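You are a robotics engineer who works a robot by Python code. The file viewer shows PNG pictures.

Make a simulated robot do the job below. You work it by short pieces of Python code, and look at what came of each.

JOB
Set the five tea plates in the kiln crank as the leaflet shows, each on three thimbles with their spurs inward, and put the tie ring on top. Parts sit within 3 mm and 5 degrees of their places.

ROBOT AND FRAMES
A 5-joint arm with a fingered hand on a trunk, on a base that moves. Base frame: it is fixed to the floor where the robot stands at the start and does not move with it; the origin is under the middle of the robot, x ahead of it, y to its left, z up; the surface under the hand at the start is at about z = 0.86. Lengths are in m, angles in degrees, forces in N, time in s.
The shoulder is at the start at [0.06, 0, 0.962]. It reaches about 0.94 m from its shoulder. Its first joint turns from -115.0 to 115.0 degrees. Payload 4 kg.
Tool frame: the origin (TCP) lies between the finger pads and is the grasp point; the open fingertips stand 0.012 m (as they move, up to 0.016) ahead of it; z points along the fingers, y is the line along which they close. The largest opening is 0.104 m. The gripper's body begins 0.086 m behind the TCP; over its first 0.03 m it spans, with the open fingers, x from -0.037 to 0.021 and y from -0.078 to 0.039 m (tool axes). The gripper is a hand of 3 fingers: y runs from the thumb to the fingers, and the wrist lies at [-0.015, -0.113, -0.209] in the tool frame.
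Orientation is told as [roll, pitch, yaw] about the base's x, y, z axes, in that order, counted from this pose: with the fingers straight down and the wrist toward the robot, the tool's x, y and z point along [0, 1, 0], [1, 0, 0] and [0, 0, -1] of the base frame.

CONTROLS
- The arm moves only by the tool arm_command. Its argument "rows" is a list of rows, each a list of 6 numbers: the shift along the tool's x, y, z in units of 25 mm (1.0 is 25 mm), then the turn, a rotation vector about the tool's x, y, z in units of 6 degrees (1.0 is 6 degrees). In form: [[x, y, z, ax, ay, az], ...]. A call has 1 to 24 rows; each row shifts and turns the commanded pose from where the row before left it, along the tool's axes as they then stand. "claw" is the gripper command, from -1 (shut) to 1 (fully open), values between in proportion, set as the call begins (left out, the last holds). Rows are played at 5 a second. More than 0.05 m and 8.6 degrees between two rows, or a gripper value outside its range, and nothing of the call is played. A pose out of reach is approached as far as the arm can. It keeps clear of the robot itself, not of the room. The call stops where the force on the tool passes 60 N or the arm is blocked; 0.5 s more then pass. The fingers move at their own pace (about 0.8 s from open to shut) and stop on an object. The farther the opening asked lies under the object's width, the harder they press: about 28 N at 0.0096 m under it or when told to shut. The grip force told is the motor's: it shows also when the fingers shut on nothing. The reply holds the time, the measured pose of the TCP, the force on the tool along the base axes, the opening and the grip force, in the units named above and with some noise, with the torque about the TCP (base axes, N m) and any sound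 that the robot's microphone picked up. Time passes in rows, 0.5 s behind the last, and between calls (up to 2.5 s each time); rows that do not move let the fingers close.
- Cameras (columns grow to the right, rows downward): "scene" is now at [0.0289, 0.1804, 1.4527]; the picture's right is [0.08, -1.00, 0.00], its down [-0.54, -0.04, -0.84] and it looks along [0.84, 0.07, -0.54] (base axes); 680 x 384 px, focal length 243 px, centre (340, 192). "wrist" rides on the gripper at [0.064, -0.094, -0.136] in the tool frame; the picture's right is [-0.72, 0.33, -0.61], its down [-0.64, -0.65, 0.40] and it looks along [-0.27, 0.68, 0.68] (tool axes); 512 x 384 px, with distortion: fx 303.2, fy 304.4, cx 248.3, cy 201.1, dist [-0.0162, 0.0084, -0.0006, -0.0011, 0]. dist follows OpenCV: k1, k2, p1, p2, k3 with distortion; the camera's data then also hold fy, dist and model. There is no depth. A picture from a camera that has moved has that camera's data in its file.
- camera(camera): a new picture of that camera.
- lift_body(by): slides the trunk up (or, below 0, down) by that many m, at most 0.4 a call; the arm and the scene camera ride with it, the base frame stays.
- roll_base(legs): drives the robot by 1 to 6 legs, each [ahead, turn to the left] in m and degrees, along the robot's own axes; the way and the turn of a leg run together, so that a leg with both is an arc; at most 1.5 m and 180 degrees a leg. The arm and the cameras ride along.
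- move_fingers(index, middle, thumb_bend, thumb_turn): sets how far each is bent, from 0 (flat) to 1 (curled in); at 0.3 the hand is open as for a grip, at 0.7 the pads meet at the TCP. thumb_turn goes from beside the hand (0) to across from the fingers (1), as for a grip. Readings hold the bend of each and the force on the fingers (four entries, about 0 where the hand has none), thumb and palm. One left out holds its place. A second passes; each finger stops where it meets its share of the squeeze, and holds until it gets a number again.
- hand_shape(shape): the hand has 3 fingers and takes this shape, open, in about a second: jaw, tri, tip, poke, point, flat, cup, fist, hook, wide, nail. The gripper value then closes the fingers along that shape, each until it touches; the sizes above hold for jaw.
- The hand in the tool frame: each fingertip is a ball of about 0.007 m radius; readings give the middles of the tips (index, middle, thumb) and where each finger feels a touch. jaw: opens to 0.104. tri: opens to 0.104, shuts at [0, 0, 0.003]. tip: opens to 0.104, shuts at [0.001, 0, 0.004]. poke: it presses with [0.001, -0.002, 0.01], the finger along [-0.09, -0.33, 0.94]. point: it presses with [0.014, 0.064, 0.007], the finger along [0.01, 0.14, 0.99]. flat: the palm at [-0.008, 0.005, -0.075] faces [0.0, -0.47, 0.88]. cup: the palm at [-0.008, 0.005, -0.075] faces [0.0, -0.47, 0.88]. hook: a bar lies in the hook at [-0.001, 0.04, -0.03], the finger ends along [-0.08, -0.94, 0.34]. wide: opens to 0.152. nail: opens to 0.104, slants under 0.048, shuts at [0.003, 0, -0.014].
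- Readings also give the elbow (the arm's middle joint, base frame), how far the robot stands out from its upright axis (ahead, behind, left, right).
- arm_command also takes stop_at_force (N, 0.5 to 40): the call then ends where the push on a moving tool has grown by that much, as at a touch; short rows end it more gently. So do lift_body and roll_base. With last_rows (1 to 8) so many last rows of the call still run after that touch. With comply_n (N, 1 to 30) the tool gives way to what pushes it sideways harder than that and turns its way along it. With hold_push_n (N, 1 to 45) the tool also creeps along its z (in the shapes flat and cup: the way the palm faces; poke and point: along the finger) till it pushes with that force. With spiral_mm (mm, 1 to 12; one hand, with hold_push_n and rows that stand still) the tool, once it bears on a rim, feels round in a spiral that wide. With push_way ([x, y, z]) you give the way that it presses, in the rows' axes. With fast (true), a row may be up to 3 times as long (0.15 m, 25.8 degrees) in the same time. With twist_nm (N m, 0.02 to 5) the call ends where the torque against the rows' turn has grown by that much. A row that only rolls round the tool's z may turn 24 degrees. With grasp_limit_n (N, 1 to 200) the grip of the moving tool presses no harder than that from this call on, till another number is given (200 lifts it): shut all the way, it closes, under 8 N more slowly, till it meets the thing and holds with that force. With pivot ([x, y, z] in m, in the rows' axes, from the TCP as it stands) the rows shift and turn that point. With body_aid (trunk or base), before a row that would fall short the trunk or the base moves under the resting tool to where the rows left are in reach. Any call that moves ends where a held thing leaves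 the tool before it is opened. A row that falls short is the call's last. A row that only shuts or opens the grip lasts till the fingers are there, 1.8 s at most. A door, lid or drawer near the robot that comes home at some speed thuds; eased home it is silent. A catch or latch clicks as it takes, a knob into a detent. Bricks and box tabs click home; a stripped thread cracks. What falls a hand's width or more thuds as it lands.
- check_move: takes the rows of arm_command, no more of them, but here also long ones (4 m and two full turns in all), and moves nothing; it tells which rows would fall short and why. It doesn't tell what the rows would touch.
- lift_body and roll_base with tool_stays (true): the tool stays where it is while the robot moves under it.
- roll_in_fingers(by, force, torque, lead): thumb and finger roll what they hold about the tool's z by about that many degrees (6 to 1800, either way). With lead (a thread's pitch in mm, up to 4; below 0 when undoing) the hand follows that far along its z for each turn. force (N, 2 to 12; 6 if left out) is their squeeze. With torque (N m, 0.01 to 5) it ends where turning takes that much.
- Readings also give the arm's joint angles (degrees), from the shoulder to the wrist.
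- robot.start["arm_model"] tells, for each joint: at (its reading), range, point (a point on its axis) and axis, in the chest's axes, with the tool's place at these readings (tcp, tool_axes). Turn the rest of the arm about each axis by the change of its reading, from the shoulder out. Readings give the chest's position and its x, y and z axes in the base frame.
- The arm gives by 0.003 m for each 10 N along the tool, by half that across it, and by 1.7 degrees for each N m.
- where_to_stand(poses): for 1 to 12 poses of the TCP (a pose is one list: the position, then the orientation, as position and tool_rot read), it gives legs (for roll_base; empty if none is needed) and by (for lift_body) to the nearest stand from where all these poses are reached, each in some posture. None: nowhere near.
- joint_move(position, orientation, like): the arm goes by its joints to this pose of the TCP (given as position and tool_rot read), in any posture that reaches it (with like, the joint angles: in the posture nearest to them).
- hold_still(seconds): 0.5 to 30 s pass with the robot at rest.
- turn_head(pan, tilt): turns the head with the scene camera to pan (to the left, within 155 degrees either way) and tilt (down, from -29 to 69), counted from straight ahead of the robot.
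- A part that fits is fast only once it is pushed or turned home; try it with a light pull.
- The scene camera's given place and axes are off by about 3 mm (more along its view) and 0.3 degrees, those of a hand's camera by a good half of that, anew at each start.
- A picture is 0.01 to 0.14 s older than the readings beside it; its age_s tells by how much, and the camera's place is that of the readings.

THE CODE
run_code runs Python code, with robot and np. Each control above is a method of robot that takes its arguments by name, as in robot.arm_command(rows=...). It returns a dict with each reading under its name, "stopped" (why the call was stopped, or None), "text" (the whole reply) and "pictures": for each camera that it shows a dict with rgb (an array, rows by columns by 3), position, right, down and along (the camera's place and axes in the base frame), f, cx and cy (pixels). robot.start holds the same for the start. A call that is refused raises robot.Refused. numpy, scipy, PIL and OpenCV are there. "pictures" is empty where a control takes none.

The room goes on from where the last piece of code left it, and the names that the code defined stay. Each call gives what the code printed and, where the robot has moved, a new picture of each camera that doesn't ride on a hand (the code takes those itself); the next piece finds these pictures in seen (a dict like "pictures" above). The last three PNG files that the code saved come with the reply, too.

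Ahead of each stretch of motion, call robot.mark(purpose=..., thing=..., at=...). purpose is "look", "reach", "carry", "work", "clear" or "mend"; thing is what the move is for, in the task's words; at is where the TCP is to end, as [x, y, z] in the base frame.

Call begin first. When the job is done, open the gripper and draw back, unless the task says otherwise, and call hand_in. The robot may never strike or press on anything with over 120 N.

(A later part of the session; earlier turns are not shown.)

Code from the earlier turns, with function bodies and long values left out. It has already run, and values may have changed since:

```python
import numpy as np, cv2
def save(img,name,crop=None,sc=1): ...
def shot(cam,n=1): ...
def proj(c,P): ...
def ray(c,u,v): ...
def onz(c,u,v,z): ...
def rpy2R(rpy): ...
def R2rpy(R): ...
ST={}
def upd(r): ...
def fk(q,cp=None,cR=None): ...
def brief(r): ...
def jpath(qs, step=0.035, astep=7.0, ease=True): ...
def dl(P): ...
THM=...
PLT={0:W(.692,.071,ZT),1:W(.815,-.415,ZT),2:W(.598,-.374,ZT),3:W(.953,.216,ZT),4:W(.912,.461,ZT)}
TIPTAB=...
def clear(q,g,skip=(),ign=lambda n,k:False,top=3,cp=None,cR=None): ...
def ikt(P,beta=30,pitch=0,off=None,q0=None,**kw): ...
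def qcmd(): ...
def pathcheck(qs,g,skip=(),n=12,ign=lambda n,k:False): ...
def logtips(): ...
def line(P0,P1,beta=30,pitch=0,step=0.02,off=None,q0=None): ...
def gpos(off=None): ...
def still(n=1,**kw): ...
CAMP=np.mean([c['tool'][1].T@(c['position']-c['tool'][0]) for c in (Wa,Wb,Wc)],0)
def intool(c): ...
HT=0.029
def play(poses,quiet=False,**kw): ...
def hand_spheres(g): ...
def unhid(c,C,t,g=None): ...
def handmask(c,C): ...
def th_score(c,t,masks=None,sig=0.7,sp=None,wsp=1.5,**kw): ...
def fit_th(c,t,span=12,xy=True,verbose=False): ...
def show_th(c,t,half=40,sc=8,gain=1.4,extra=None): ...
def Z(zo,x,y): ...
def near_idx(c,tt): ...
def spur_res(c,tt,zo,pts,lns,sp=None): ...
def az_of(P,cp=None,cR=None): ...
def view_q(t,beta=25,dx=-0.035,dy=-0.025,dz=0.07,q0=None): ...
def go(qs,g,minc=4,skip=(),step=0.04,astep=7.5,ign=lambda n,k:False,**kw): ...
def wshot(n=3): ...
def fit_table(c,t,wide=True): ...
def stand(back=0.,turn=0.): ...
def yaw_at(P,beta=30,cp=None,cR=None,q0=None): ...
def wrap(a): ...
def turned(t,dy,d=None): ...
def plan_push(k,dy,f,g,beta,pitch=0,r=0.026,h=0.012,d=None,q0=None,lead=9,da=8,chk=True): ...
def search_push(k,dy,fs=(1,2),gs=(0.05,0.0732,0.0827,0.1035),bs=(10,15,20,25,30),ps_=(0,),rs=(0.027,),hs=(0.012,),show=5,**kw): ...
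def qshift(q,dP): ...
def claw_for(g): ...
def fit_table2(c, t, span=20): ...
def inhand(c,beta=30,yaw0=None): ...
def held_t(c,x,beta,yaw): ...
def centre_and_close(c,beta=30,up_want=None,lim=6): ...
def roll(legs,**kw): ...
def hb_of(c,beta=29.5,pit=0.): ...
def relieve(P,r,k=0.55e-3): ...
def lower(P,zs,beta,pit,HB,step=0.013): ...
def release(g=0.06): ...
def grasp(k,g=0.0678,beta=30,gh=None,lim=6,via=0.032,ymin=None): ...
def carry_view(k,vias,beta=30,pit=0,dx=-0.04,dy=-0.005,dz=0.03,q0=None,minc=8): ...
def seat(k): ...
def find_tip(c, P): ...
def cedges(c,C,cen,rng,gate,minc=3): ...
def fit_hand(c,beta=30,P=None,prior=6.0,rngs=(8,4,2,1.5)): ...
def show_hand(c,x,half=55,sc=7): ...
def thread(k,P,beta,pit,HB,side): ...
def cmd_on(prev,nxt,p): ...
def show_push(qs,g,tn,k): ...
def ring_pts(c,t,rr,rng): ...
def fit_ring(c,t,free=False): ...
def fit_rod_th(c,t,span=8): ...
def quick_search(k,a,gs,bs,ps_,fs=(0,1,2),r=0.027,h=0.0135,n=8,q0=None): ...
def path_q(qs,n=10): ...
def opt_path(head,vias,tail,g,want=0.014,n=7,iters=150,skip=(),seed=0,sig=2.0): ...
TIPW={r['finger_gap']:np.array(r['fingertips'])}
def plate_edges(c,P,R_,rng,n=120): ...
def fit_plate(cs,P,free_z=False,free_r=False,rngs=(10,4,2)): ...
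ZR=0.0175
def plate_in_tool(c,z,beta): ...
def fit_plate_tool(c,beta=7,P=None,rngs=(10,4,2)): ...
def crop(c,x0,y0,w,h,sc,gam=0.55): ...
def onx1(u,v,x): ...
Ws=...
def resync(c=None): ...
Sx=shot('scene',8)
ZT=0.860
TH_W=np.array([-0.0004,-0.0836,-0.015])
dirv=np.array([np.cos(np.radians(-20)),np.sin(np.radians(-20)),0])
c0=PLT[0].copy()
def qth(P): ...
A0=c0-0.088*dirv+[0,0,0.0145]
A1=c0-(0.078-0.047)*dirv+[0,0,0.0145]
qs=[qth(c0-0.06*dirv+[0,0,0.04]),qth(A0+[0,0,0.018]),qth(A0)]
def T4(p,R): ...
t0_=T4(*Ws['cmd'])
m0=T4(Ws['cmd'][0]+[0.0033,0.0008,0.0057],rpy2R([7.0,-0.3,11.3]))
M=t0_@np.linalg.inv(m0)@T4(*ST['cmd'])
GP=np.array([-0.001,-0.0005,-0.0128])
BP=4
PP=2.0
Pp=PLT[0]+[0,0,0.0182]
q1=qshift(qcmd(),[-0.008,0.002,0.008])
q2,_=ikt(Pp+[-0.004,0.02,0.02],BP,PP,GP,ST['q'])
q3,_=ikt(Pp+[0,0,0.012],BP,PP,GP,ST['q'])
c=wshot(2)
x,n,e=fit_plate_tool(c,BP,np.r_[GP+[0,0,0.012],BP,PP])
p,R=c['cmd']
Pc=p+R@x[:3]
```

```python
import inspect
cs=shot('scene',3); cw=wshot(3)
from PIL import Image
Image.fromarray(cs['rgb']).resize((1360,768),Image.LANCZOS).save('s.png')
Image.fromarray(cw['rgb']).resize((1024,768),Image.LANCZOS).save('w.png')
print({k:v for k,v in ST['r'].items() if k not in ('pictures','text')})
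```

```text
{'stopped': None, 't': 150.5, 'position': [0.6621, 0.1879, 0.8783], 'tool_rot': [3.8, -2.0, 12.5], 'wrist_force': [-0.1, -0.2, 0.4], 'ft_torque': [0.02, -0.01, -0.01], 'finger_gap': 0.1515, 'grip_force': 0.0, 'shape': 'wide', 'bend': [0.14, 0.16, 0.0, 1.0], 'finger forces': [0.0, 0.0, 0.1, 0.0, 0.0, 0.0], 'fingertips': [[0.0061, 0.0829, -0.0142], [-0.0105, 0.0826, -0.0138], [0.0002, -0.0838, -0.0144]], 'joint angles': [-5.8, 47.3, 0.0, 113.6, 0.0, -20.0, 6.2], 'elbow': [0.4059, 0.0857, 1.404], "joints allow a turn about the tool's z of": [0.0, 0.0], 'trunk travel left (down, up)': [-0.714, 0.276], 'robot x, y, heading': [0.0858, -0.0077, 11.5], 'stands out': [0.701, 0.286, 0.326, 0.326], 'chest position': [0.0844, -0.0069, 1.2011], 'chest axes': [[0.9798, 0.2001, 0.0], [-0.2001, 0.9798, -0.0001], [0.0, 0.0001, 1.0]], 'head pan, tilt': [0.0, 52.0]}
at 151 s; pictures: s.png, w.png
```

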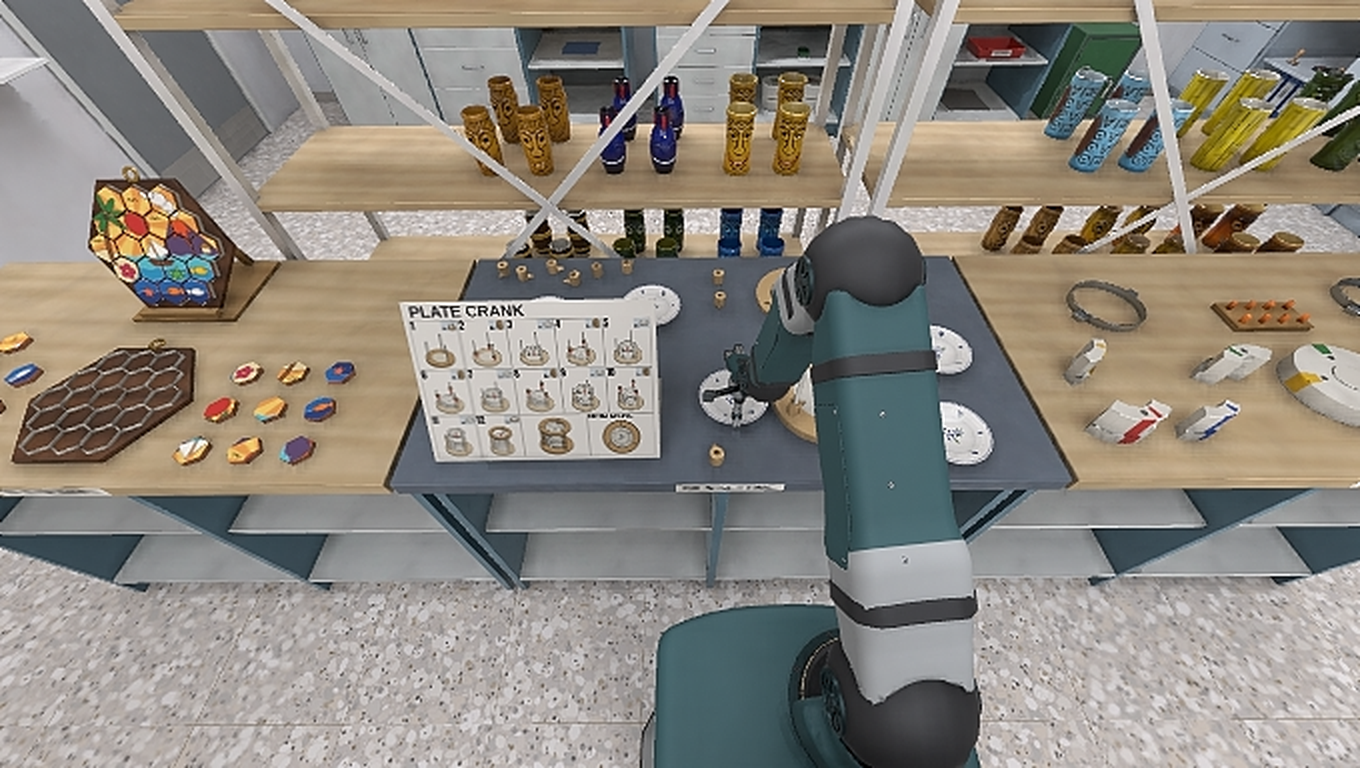

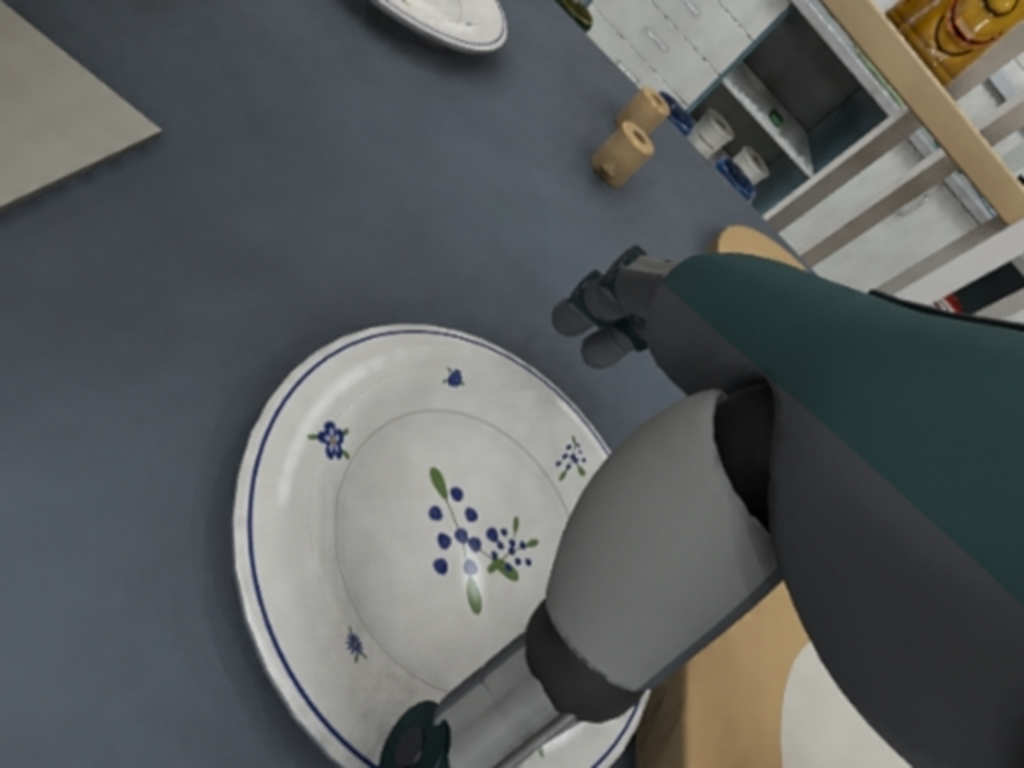

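```python
print(PLT[0],Pp,GP,gpos(GP))
PLT[0]=np.array([0.6635,0.1841,PLT[0][2]]); Pp=PLT[0]+[0,0,0.0182]
ps=line(gpos(GP),Pp,BP,PP,0.006,GP); print([np.round(p[0],4) for p in ps])
p,R=ps[-1]
for nm,t in zip('imt',[[0.006,0.074,-0.006],[-0.0105,0.074,-0.004],[0,-0.073,-0.005]]): print(nm,np.round(p+R@np.array(t),4))
robot.mark(purpose='reach',thing='tea plate',at=list(map(float,p)))
r=play(ps); logtips()
r=still(3,claw=-1,grasp_limit_n=200); logtips(); print(r['text'][:900])
c=wshot(3); print(fit_plate_tool(c,BP)); save(c['rgb'],'w.png',sc=2)
```

```text
[0.66186078 0.18608052 0.86      ] [0.66186078 0.18608052 0.8782    ] [-0.001  -0.0005 -0.0128] [0.66186078 0.18608052 0.8902    ]
[array([0.6629, 0.1875, 0.8735]), array([0.6635, 0.1868, 0.8695]), array([0.664 , 0.1861, 0.8655])]
i [0.7349 0.2071 0.8745]
m [0.7385 0.1912 0.8714]
t [0.5926 0.1704 0.868 ]
t 151.6 p [0.6652, 0.1865, 0.8646] rot [3.8, -2.1, 12.4] F [0.8, 0.1, 0.0] gap 0.1515 grip 0.1 stop None
gap 0.1515 bend [0.14, 0.16, 0.0, 1.0] tips [[0.0061, 0.0829, -0.0142], [-0.0105, 0.0826, -0.0138], [0.0002, -0.0838, -0.0144]] ff [0.0, 0.0, 0.0, 0.0, 0.0, 0.0]
t 153.1 p [0.6628, 0.1857, 0.8684] rot [3.9, -1.8, 12.4] F [-2.3, 0.8, 11.8] gap 0.1374 grip 28.1 stop None
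gap 0.1374 bend [0.24, 0.26, 0.0, 1.0] tips [[0.0051, 0.0705, -0.0054], [-0.0111, 0.0677, -0.0015], [0.002, -0.0772, -0.0087]] ff [10.8, 6.8, 0.0, 0.0, 20.7, 0.1]
t: 153.1
position: [0.6628, 0.1857, 0.8684]
tool_rot: [3.9, -1.8, 12.4]
wrist_force: [-2.3, 0.8, 11.8]
mean force: [0.32, -0.17, 1.81]
ft_torque: [-0.13, 0.58, -0.05]
finger_gap: 0.1374
grip_force: 28.1
shape: wide
bend: [0.24, 0.26, 0.0, 1.0]
finger forces: [10.8, 6.8, 0.0, 0.0, 20.7, 0.1]
fingertips: [[0.0051, 0.0705, -0.0054], [-0.0111, 0.0677, -0.0015], [0.002, -0.0772, -0.0087]]
touch: [[0.0059, 0.0659, -0.0105], [-0.0102, 0.065, -0.0079], [-0.0001, -0.0704, -0.0085]]
joint angles: [-5.7, 48.9, 0.0, 112.4, 0.0, -20.2, 6.1]
elbow: [0.4111, 0.0905, 1.3932]
joints allow a turn about the tool's z of: [0.0, 0.0]
trunk travel left (down, up): [-0.714, 0.276]
robot x, y, heading: [0.0858, -0.0077, 11.5]
stands out: [0.688, 0.286, 0.326, 0.326]
chest position: [0.0832, -0.0064, 1.2016]
chest axes: [[0.9798, 0.2001, 0.0008], [-0.2001, 0.9798, -0.0001], [-0.0008, -0.0001, 1.0]]
head pan, tilt
(array([-1.32520947e-03, -3.91331165e-03, -1.12788313e-02,  3.75012641e+00,
       -9.96465557e-01]), 79, 0.002)
at 153 s; pictures: scene, w.png
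```

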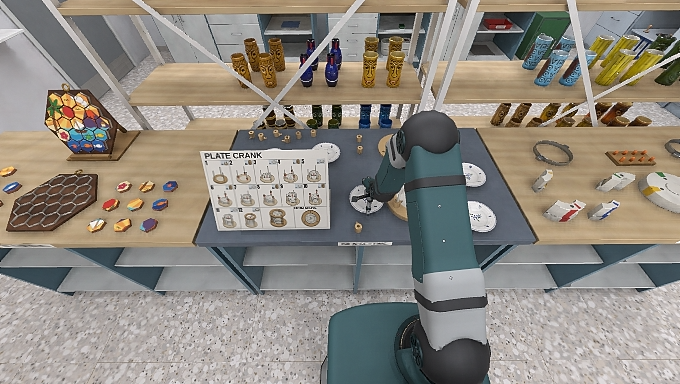

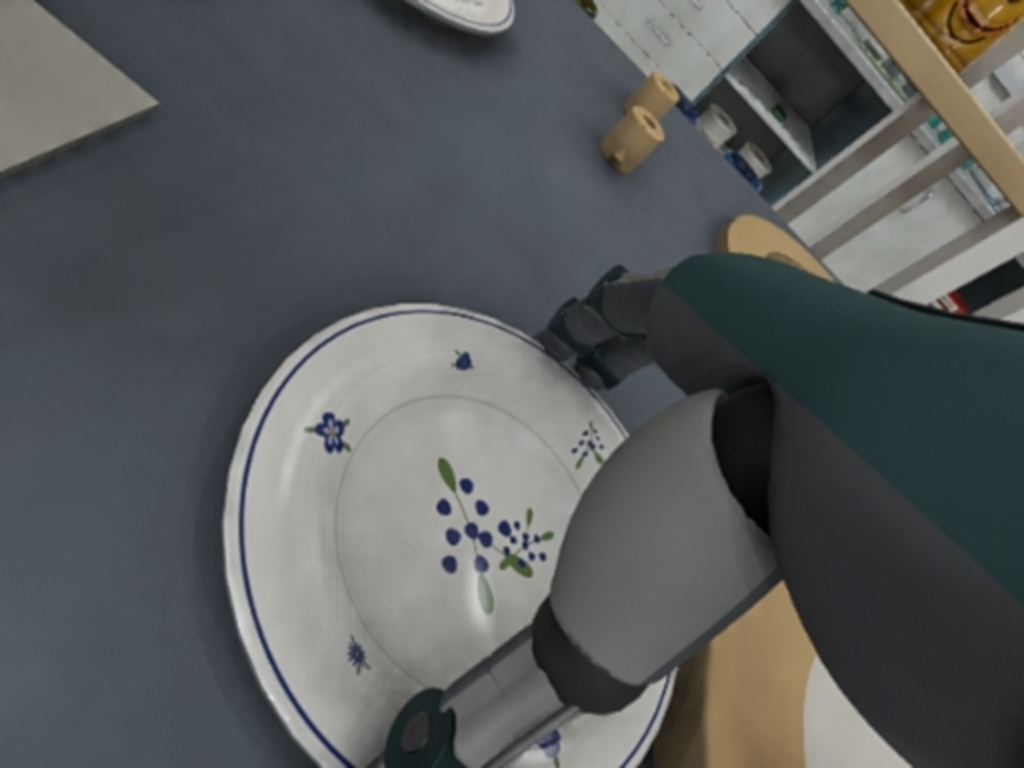

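```python
rr=robot.camera(camera='wrist'); print([k for k in rr]); print(rr['text'][:1200])
print([k for k in robot.start.keys()])
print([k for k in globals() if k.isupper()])
print(TIPTAB)
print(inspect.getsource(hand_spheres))
c=wshot(6); cs=shot('scene',6)
Image.fromarray(crop(c,240,110,120,110,9)).save('a.png')
Image.fromarray(crop(cs,335,160,70,65,14,0.8)).save('b.png')
Image.fromarray(crop(c,150,280,200,104,6)).save('c.png')
```

```text
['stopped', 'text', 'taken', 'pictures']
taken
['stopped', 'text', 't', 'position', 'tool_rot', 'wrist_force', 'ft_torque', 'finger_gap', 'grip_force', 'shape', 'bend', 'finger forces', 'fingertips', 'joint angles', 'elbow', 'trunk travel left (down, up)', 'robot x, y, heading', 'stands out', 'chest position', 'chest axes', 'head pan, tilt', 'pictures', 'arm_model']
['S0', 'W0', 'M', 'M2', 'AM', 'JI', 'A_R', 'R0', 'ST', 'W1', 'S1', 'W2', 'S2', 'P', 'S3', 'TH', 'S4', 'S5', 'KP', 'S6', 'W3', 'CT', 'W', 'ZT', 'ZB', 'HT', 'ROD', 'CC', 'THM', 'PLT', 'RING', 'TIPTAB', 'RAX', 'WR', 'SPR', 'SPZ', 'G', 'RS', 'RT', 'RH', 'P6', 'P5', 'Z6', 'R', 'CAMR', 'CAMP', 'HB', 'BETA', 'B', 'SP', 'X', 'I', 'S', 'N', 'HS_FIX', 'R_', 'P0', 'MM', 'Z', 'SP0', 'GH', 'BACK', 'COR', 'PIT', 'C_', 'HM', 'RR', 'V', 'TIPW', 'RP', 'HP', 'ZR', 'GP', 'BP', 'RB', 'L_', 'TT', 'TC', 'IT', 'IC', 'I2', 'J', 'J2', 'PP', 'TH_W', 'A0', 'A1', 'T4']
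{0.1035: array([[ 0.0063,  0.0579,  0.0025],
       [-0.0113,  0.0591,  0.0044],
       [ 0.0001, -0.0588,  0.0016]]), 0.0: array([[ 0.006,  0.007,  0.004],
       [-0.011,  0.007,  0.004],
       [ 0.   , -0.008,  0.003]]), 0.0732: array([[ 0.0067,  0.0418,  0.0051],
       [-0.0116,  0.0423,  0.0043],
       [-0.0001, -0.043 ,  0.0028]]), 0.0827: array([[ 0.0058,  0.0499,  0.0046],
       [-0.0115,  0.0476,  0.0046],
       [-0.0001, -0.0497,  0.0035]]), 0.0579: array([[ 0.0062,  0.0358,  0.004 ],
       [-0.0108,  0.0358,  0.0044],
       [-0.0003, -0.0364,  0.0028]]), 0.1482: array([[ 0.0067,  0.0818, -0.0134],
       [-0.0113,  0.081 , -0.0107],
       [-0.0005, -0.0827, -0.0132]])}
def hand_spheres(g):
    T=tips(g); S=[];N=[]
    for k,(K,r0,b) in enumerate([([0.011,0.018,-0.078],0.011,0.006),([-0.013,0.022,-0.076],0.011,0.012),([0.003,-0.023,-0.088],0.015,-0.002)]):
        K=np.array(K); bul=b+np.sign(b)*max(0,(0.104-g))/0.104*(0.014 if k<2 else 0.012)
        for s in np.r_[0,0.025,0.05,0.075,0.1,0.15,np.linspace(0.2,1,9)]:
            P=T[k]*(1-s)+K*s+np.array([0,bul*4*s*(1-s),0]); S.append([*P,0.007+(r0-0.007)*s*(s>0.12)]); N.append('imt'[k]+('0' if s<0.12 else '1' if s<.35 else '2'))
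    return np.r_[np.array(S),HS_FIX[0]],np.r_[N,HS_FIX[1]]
at 153 s; pictures: a.png, b.png, c.png
```

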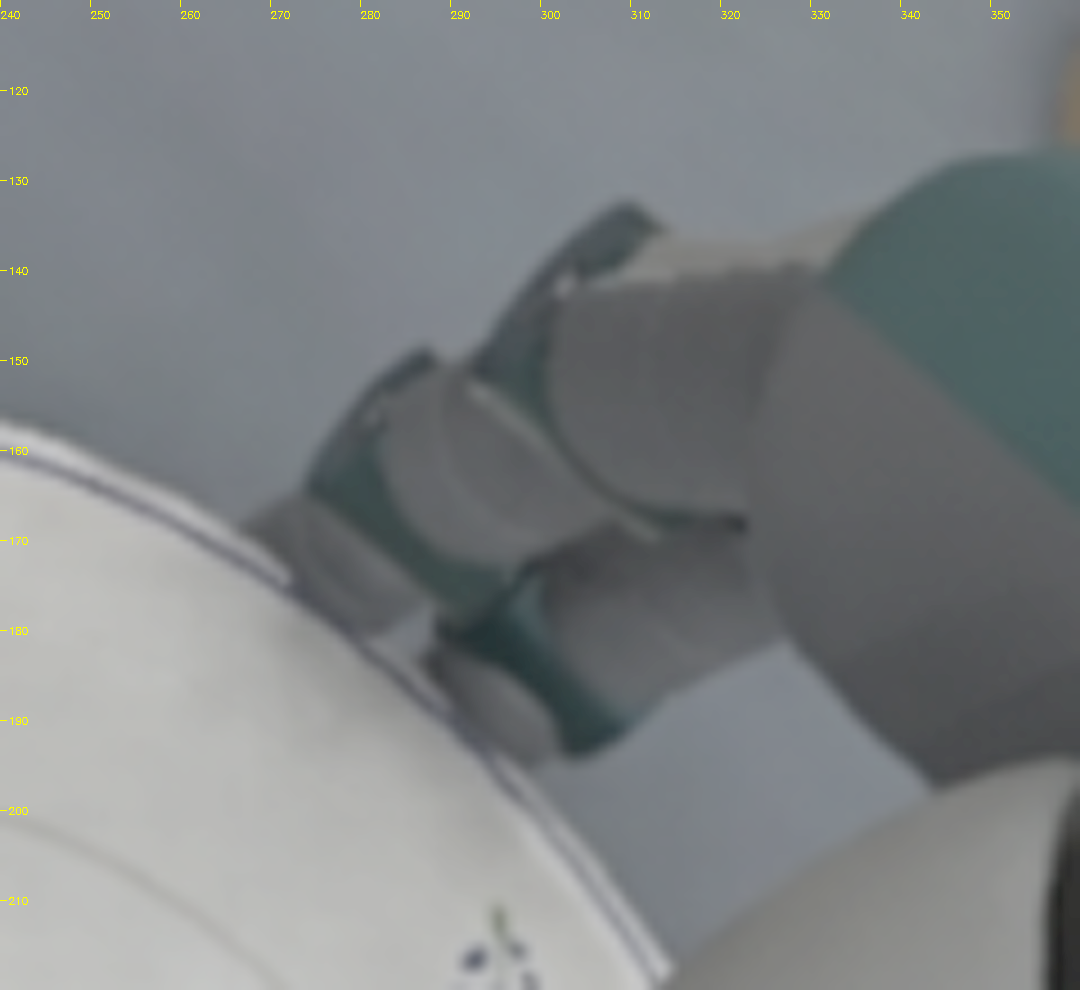

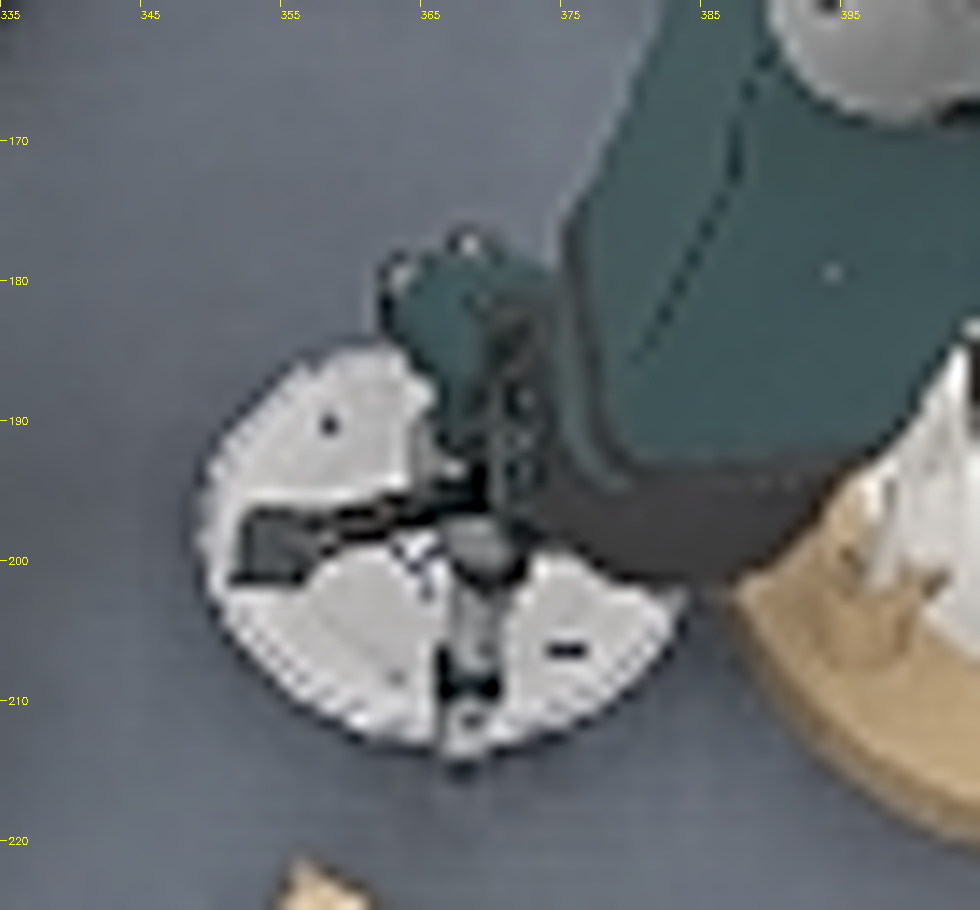

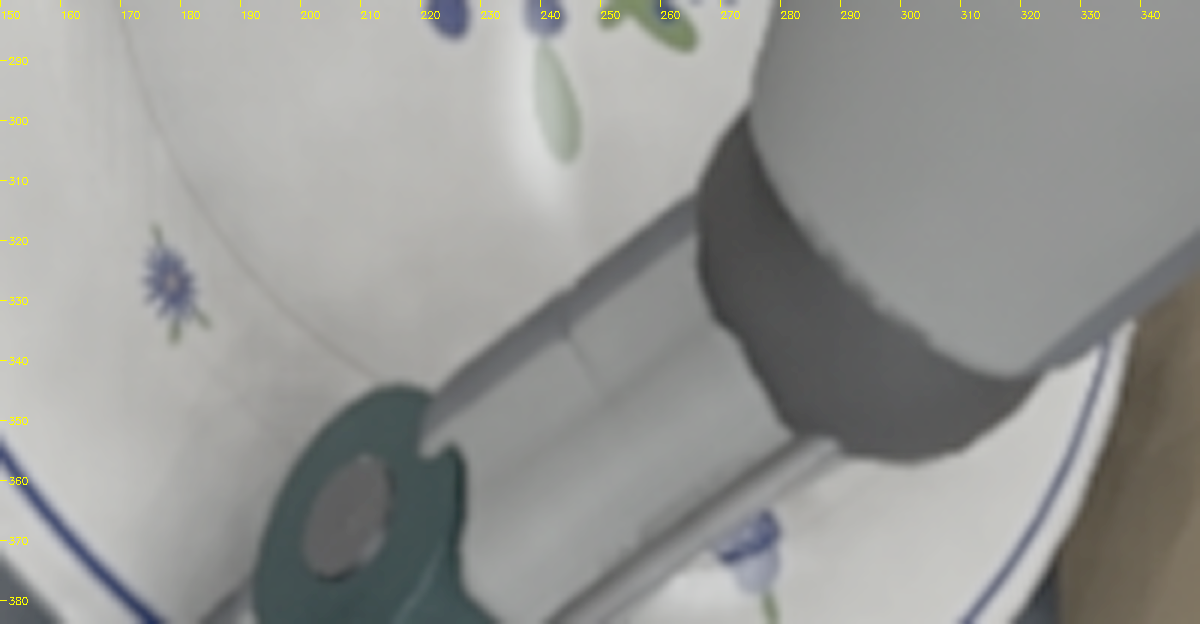

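```python
print(TIPW); print(TH_W if not isinstance(TH_W,dict) else TH_W.keys())
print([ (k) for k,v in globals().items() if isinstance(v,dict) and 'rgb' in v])
ct=intool(c)
def onx(ct,u,v,x):
    d=ray(ct,u,v); o=np.array(ct['position']); return o+d*(x-o[0])/d[0]
for x in (0.008,0.010,0.012): print('thumb pin',x,np.round(onx(ct,207.7,366,x),4))
for x in (0.014,0.016,0.018): print('index DIP pin',x,np.round(onx(ct,281.5,156,x),4),'PIP',np.round(onx(ct,302.7,141.5,x),4))
print(proj(ct,np.array(ST['r']['fingertips'])))
for k,v in globals().copy().items():
    if isinstance(v,dict) and 'rgb' in v and v.get('gap',0)>0.11: print(k,v['gap'])
```

```text
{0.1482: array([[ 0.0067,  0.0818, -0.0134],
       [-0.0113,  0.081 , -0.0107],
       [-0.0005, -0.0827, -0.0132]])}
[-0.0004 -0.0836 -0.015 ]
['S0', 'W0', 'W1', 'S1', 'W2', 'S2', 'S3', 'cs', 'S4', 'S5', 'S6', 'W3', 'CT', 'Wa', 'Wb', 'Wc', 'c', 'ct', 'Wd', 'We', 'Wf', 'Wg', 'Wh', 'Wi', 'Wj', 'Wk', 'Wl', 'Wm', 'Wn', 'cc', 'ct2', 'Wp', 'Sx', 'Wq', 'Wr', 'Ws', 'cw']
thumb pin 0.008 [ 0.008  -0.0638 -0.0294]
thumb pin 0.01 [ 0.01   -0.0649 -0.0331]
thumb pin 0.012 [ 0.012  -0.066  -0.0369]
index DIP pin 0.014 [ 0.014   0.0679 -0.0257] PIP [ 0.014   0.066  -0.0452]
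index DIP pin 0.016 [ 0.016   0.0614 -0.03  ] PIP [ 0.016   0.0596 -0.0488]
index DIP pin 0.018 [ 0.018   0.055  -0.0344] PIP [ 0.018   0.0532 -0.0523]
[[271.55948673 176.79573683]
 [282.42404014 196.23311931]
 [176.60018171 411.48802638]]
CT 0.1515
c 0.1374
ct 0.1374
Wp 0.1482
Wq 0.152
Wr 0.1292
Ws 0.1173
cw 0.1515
at 153 s; pictures: none, as the robot has not moved
```

```python
robot.mark(purpose='mend',thing='tea plate',at=[0.664,0.186,0.8655])
r=still(2,claw=1); logtips()
c=wshot(4); print(c['dev']); x=fit_plate_tool(c,BP); print(x)
print(fit_plate([c],np.r_[PLT[0][:2],0.8776]), fit_plate([c],np.r_[PLT[0][:2],0.8776],free_z=True))
p,R=ST['cmd']; print('cmd',p, 'plate by cmd',p+R@x[0][:3],'by meas',ST['p']+ST['R']@x[0][:3])
save(c['rgb'],'w.png',sc=2)
```

```text
t 155.2 p [0.6637, 0.186, 0.8681] rot [3.8, -1.7, 12.4] F [0.3, 0.1, -0.1] gap 0.1518 grip 0.1 stop None
gap 0.1518 bend [0.15, 0.16, 0.0, 1.0] tips [[0.0067, 0.0813, -0.0139], [-0.0108, 0.0836, -0.013], [0.0, -0.0842, -0.0162]] ff [0.0, 0.0, 0.0, 0.0, 0.5, 0.1]
[ 0.15737386 -0.97273892  2.86974188]
(array([ 0.00562312, -0.04036795, -0.0102601 ,  3.52653687,  1.5887331 ]), 73, 0.002)
(array([0.66247241, 0.18576215, 0.8776    , 0.07      ]), [3], 0.07) (array([0.67267823, 0.18312993, 0.8776    , 0.07      ]), [2], 0.0)
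cmd [0.66402349 0.18614665 0.86552612] plate by cmd [0.62319198 0.18235368 0.87473818] by meas [0.62292486 0.18208356 0.87750797]
at 155 s; pictures: scene, w.png
```

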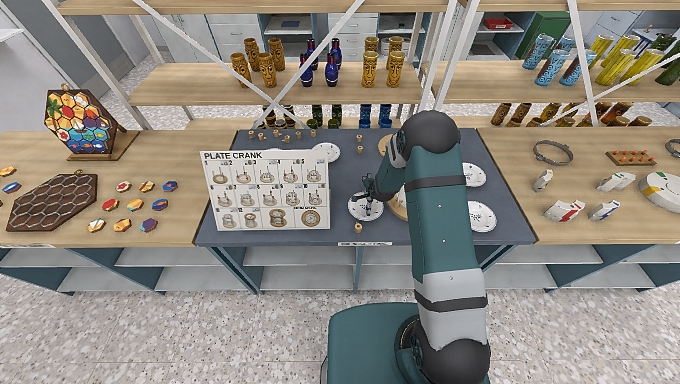

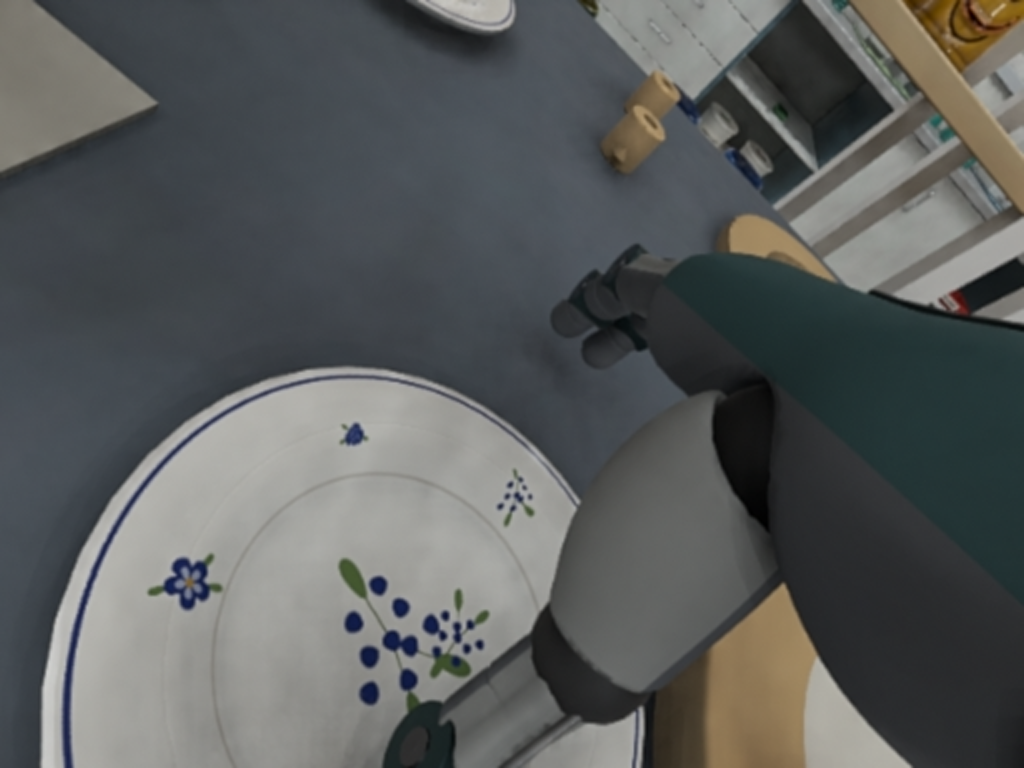

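```python
c['position']=c['rep']
f=fit_plate([c],np.r_[0.623,0.182,0.8776]); print(f)
PLT[0]=np.r_[f[0][:2],0.86]
GPH=np.array([-0.0012,0.0075,-0.0155]); PH=-2.5; BH=6
GPO=GPH+[0,-0.004,0]
Pp=PLT[0]+[0,0,0.0177]
q1=qshift(qcmd(),[-0.002,0,0.014])
q2,e=ikt(Pp+[0,0,0.020],BH,PH,GPO,q1); print(q2,e,fk(q2)[0])
TW=np.array([[0.0061,0.0829,-0.0142],[-0.0105,0.0826,-0.0138],[0.0002,-0.0838,-0.0144]]); TIPTAB[0.1515]=TW
print(clear(q1,0.1515,top=4),clear(q2,0.1515,top=4))
q3,e=ikt(Pp,BH,PH,GPO,q2); print(clear(q3,0.1515,top=6)); p,R=fk(q3); print(np.round(p+TW@R.T,4))
print(pathcheck([q1,q2],0.1515))
robot.mark(purpose='mend',thing='tea plate',at=list(map(float,fk(q3)[0])))
r=play([fk(q1)]+jpath([q1,q2],step=0.02,astep=3))
c=wshot(4); print(c['dev']); print(fit_plate([c],np.r_[PLT[0][:2],0.8776]),fit_plate([c],np.r_[PLT[0][:2],0.8776],free_z=True))
save(c['rgb'],'w.png',sc=2)
```

```text
(array([0.62359845, 0.18116151, 0.8776    , 0.07      ]), [48], 0.04)
[ -6.49848688  43.32215336 119.74426244 -18.0108282   10.50433322] 2.6254982311858237e-13 [0.61902195 0.18323699 0.88257756]
[(8.0, 'pl0', 't0'), (24.0, 'table', 't0'), (43.6, 'rodA', 'roll'), (44.8, 'sp0', 't0')] [(11.2, 'pl0', 'm0'), (15.2, 'th0', 't0'), (24.6, 'table', 'm0'), (35.4, 'sp0', 't0')]
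[(0.1, 'pl0', 'i0'), (4.6, 'table', 'm0'), (12.0, 'th0', 't0'), (23.9, 'sp0', 't0'), (57.1, 'base', 'm2'), (58.5, 'rodA', 'roll')]
[[0.7005 0.2018 0.8737]
 [0.7029 0.1855 0.8716]
 [0.5373 0.168  0.8806]]
[(8.0, 'pl0', 't0'), (15.2, 'th0', 't0'), (24.0, 'table', 't0'), (35.4, 'sp0', 't0')]
t 156.7 p [0.6184, 0.181, 0.8804] rot [5.8, 2.5, 9.7] F [-0.9, 0.3, 0.6] gap 0.1518 grip 0.0 stop None
[-0.20548723 -2.90576936 -2.08179671]
(array([0.62463432, 0.18413869, 0.8776    , 0.07      ]), [65], 0.19) (array([0.62338429, 0.183771  , 0.87893072, 0.07      ]), [75], 0.06)
at 157 s; pictures: scene, w.png
```

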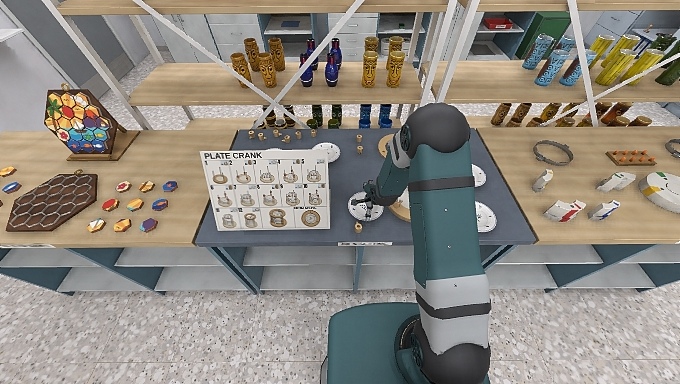

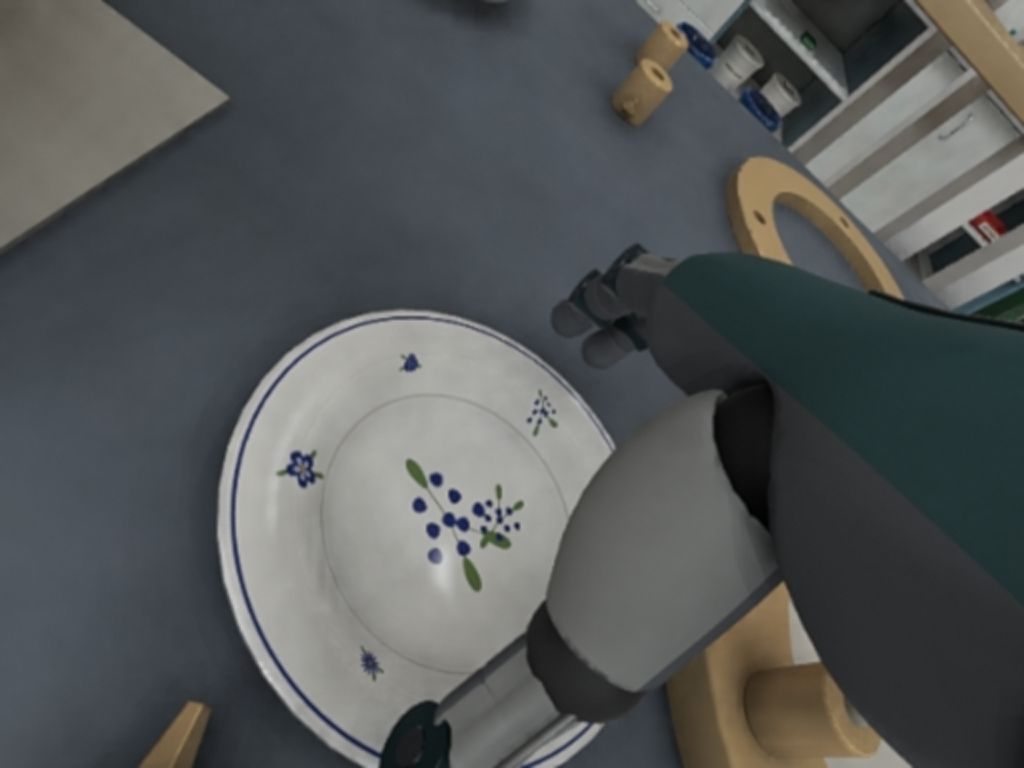

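```python
GPO=GPH+[0,-0.0045,0]
ps=line(gpos(GPO),Pp+[0,0.001,0.0005],BH,PH,0.007,GPO)
r=play(ps)
c=wshot(4); print(c['dev'],(ST['p']-ST['cmd'][0])*1e3); x=fit_plate_tool(c,BH,np.r_[GPO,BH,PH]); print(np.round(x[0],4),x[1:])
logtips()
```

```text
t 157.6 p [0.6184, 0.1842, 0.8608] rot [5.9, 2.6, 9.8] F [0.1, 0.5, 0.7] gap 0.1518 grip 0.1 stop None
[ 0.16709749 -2.11141821 -2.15998701] [-1.11054454 -0.11345091 -2.2557553 ]
[ 7.0000e-04  2.6000e-03 -1.5700e-02  5.7246e+00 -2.7700e+00] (83, 0.001)
gap 0.1518 bend [0.15, 0.16, 0.0, 1.0] tips [[0.0067, 0.0813, -0.0139], [-0.0108, 0.0836, -0.013], [-0.0005, -0.0849, -0.016]] ff [0.1, 0.1, 0.0, 0.1, 0.0, 0.0]
at 158 s; pictures: scene
```

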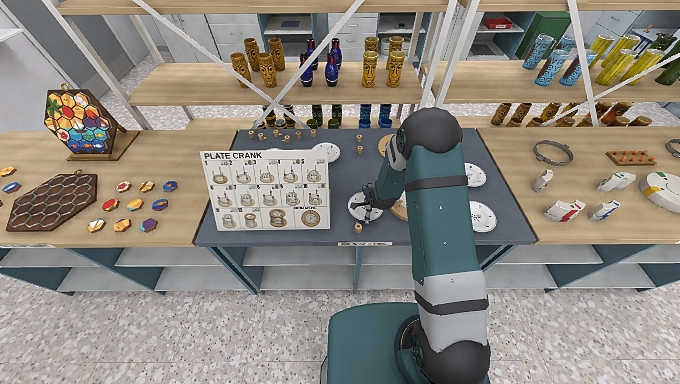

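```python
r=upd(robot.move_fingers(thumb_bend=0.3)); brief(r); logtips(); print(r.get('touch'),r['ft_torque'])
c=wshot(4); x=fit_plate_tool(c,BH,np.r_[GPH,BH,PH]); print(np.round(x[0],4),x[1:])
save(c['rgb'],'w.png',sc=2)
```

```text
t 158.9 p [0.6203, 0.181, 0.8672] rot [5.8, 2.8, 9.8] F [-0.9, -2.4, 11.7] gap 0.1334 grip 17.5 stop None
gap 0.1334 bend [0.08, 0.12, 0.0, 1.0] tips [[0.0083, 0.0887, -0.019], [-0.0128, 0.0885, -0.0157], [-0.022, -0.0563, -0.0035]] ff [9.1, 7.0, 0.0, 0.1, 19.2, 0.0]
[[0.0069, 0.0825, -0.0207], [-0.0097, 0.085, -0.0175], [-0.0196, -0.0479, -0.006]] [-0.25, 0.29, 0.07]
[-1.1000e-03  1.6100e-02 -1.4200e-02  4.4134e+00 -7.3323e+00] (92, 0.002)
at 159 s; pictures: scene, w.png
```

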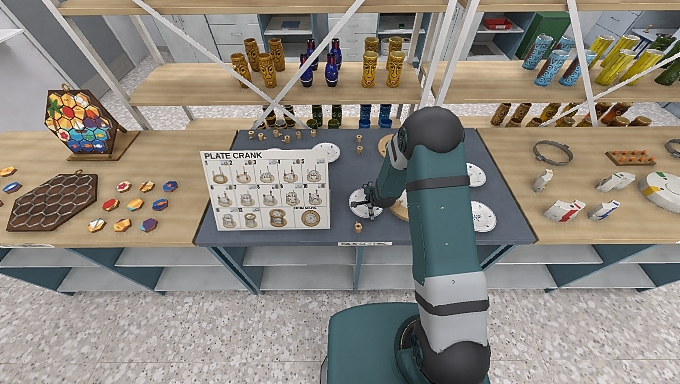

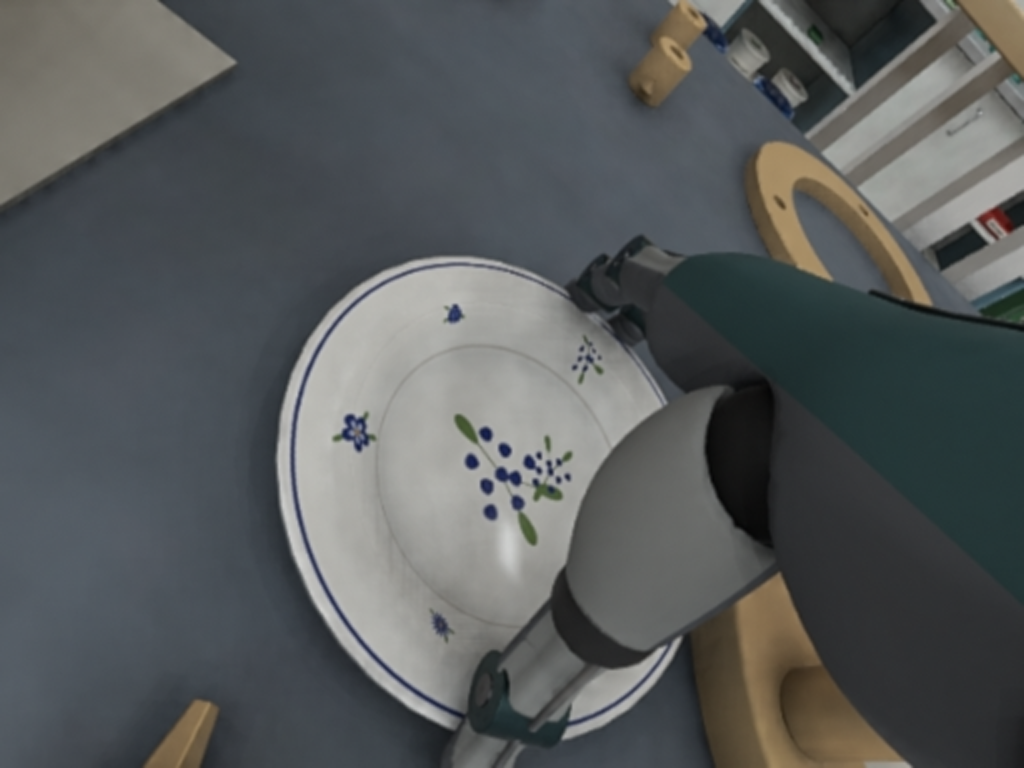

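```python
c=wshot(6); Wt=c; ct=intool(c)
x=fit_plate_tool(c,BH,x[0]); print(np.round(x[0],4),x[1:])
im=crop(c,200,270,130,114,8)
T=np.array(ST['r']['fingertips']); print(proj(ct,T),proj(ct,np.array(ST['r']['touch'])))
for u,v in proj(ct,T): cv2.circle(im,(int((u-200+.5)*8),int((v-270+.5)*8)),4,(255,0,0),-1)
Image.fromarray(im).save('a.png')
Image.fromarray(crop(c,260,100,100,90,10)).save('b.png')
for xx in np.arange(-0.014,0.0,0.002):
    P=onx(ct,242.5,345,xx); print(np.round(P,4),round(np.linalg.norm(P-T[2]),4),np.round(np.degrees(np.arctan2(P[1]-T[2][1],T[2][2]-P[2])),1))
print(ST['r']['text'])
```

```text
[-1.1000e-03  1.6100e-02 -1.4200e-02  4.4313e+00 -7.3330e+00] (92, 0.001)
[[287.81448696 150.11336624]
 [303.92180722 171.9172016 ]
 [234.44653633 383.28241717]] [[288.78458197 154.96213984]
 [301.95112944 170.75059904]
 [240.18359081 361.99659659]]
[-0.014  -0.0431 -0.0119] 0.0175 57.6
[-0.012  -0.0444 -0.015 ] 0.0193 45.9
[-0.01   -0.0457 -0.0182] 0.0217 35.7
[-0.008  -0.0471 -0.0213] 0.0245 27.4
[-0.006  -0.0484 -0.0245] 0.0276 20.7
[-0.004  -0.0497 -0.0276] 0.0308 15.3
[-0.002  -0.051  -0.0308] 0.0343 11.0
t: 158.9
position: [0.6203, 0.181, 0.8672]
tool_rot: [5.8, 2.8, 9.8]
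wrist_force: [-0.9, -2.4, 11.7]
mean force: [-1.58, 0.19, 5.58]
ft_torque: [-0.25, 0.29, 0.07]
finger_gap: 0.1334
grip_force: 17.5
shape: fingers
bend: [0.08, 0.12, 0.0, 1.0]
finger forces: [9.1, 7.0, 0.0, 0.1, 19.2, 0.0]
fingertips: [[0.0083, 0.0887, -0.019], [-0.0128, 0.0885, -0.0157], [-0.022, -0.0563, -0.0035]]
touch: [[0.0069, 0.0825, -0.0207], [-0.0097, 0.085, -0.0175], [-0.0196, -0.0479, -0.006]]
joint angles: [-6.3, 45.9, 0.0, 118.4, 0.0, -18.8, 10.1]
elbow: [0.3975, 0.0849, 1.4105]
trunk travel left (down, up): [-0.714, 0.276]
robot x, y, heading: [0.0858, -0.0077, 11.5]
stands out: [0.665, 0.286, 0.326, 0.326]
chest position: [0.0834, -0.0068, 1.2004]
chest axes: [[0.9798, 0.1999, 0.0008], [-0.1999, 0.9798, 0.0001], [-0.0008, -0.0003, 1.0]]
head pan, tilt: [0.0, 52.0]
at 159 s; pictures: a.png, b.png
```

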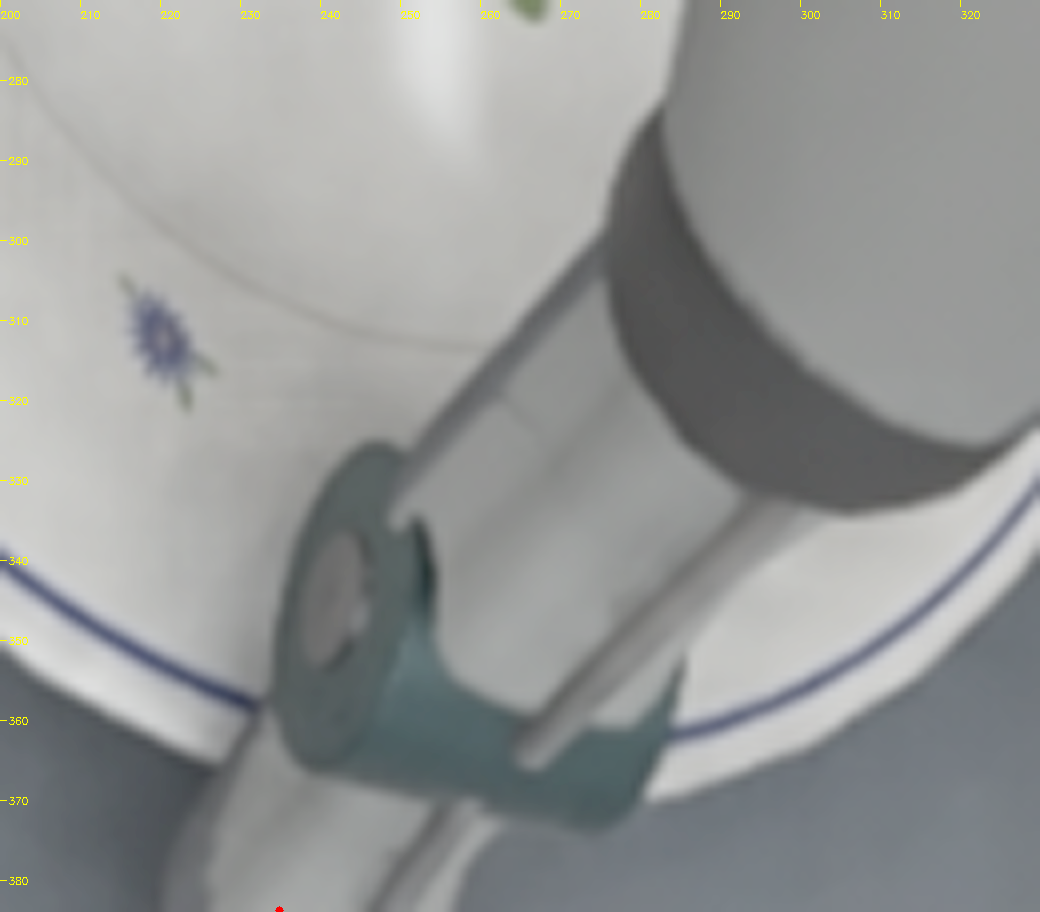

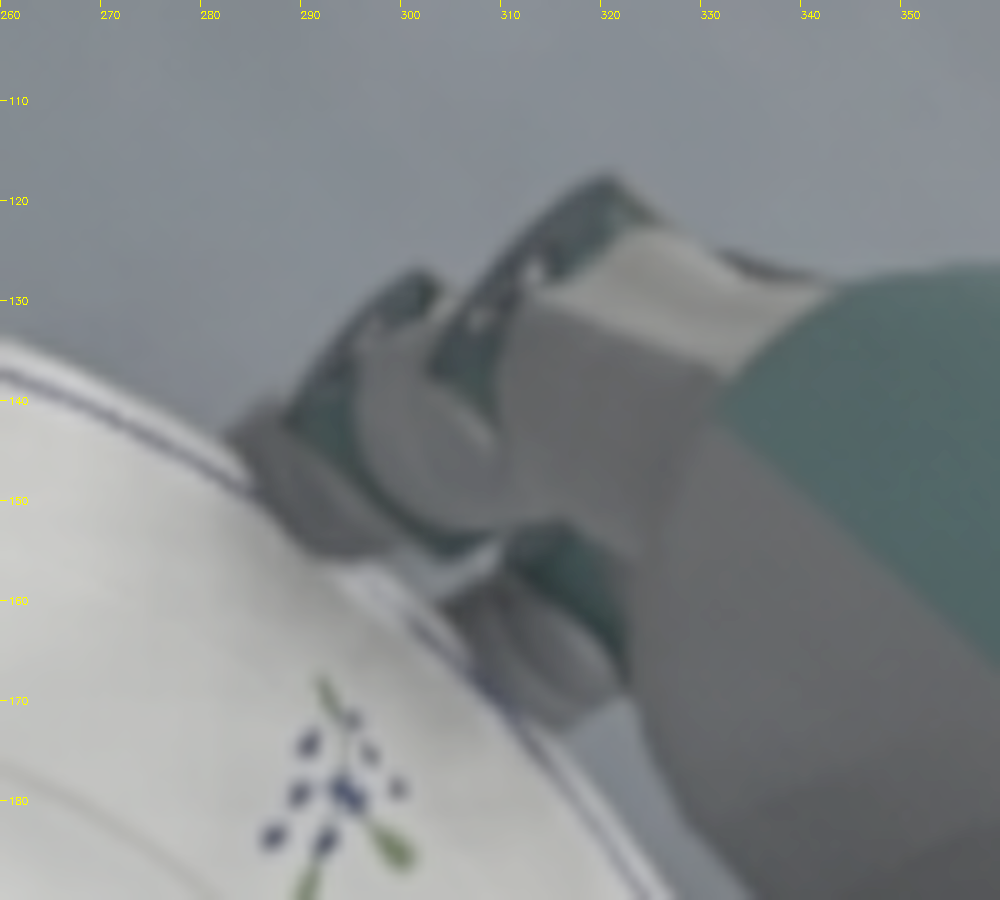

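```python
r=upd(robot.move_fingers(index=0.03,middle=0.03)); brief(r); logtips(); print(r.get('touch'),r['ft_torque'])
c=wshot(6); Wu=c; ct=intool(c); x=fit_plate_tool(c,BH,np.r_[-0.001,0.025,-0.012,BH,PH],rngs=(20,10,4,2)); print(np.round(x[0],4),x[1:])
save(c['rgb'],'w.png',sc=2)
Image.fromarray(crop(c,260,80,100,100,9)).save('b.png')
```

```text
t 160.1 p [0.6194, 0.1835, 0.864] rot [5.9, 2.7, 9.8] F [-1.0, -0.2, 3.7] gap 0.1416 grip 1.3 stop None
gap 0.1416 bend [0.03, 0.04, 0.1, 1.0] tips [[0.0094, 0.0942, -0.023], [-0.0137, 0.1015, -0.0166], [-0.0231, -0.0579, -0.0041]] ff [0.6, 0.1, 0.1, 0.0, 2.6, 0.1]
[[0.0085, 0.084, -0.0253], None, [-0.0188, -0.0474, -0.0103]] [-0.07, 0.09, -0.03]
[-1.5000e-03  1.7500e-02 -1.8800e-02  4.3994e+00 -8.3330e+00] (86, 0.002)
at 160 s; pictures: scene, w.png, b.png
```

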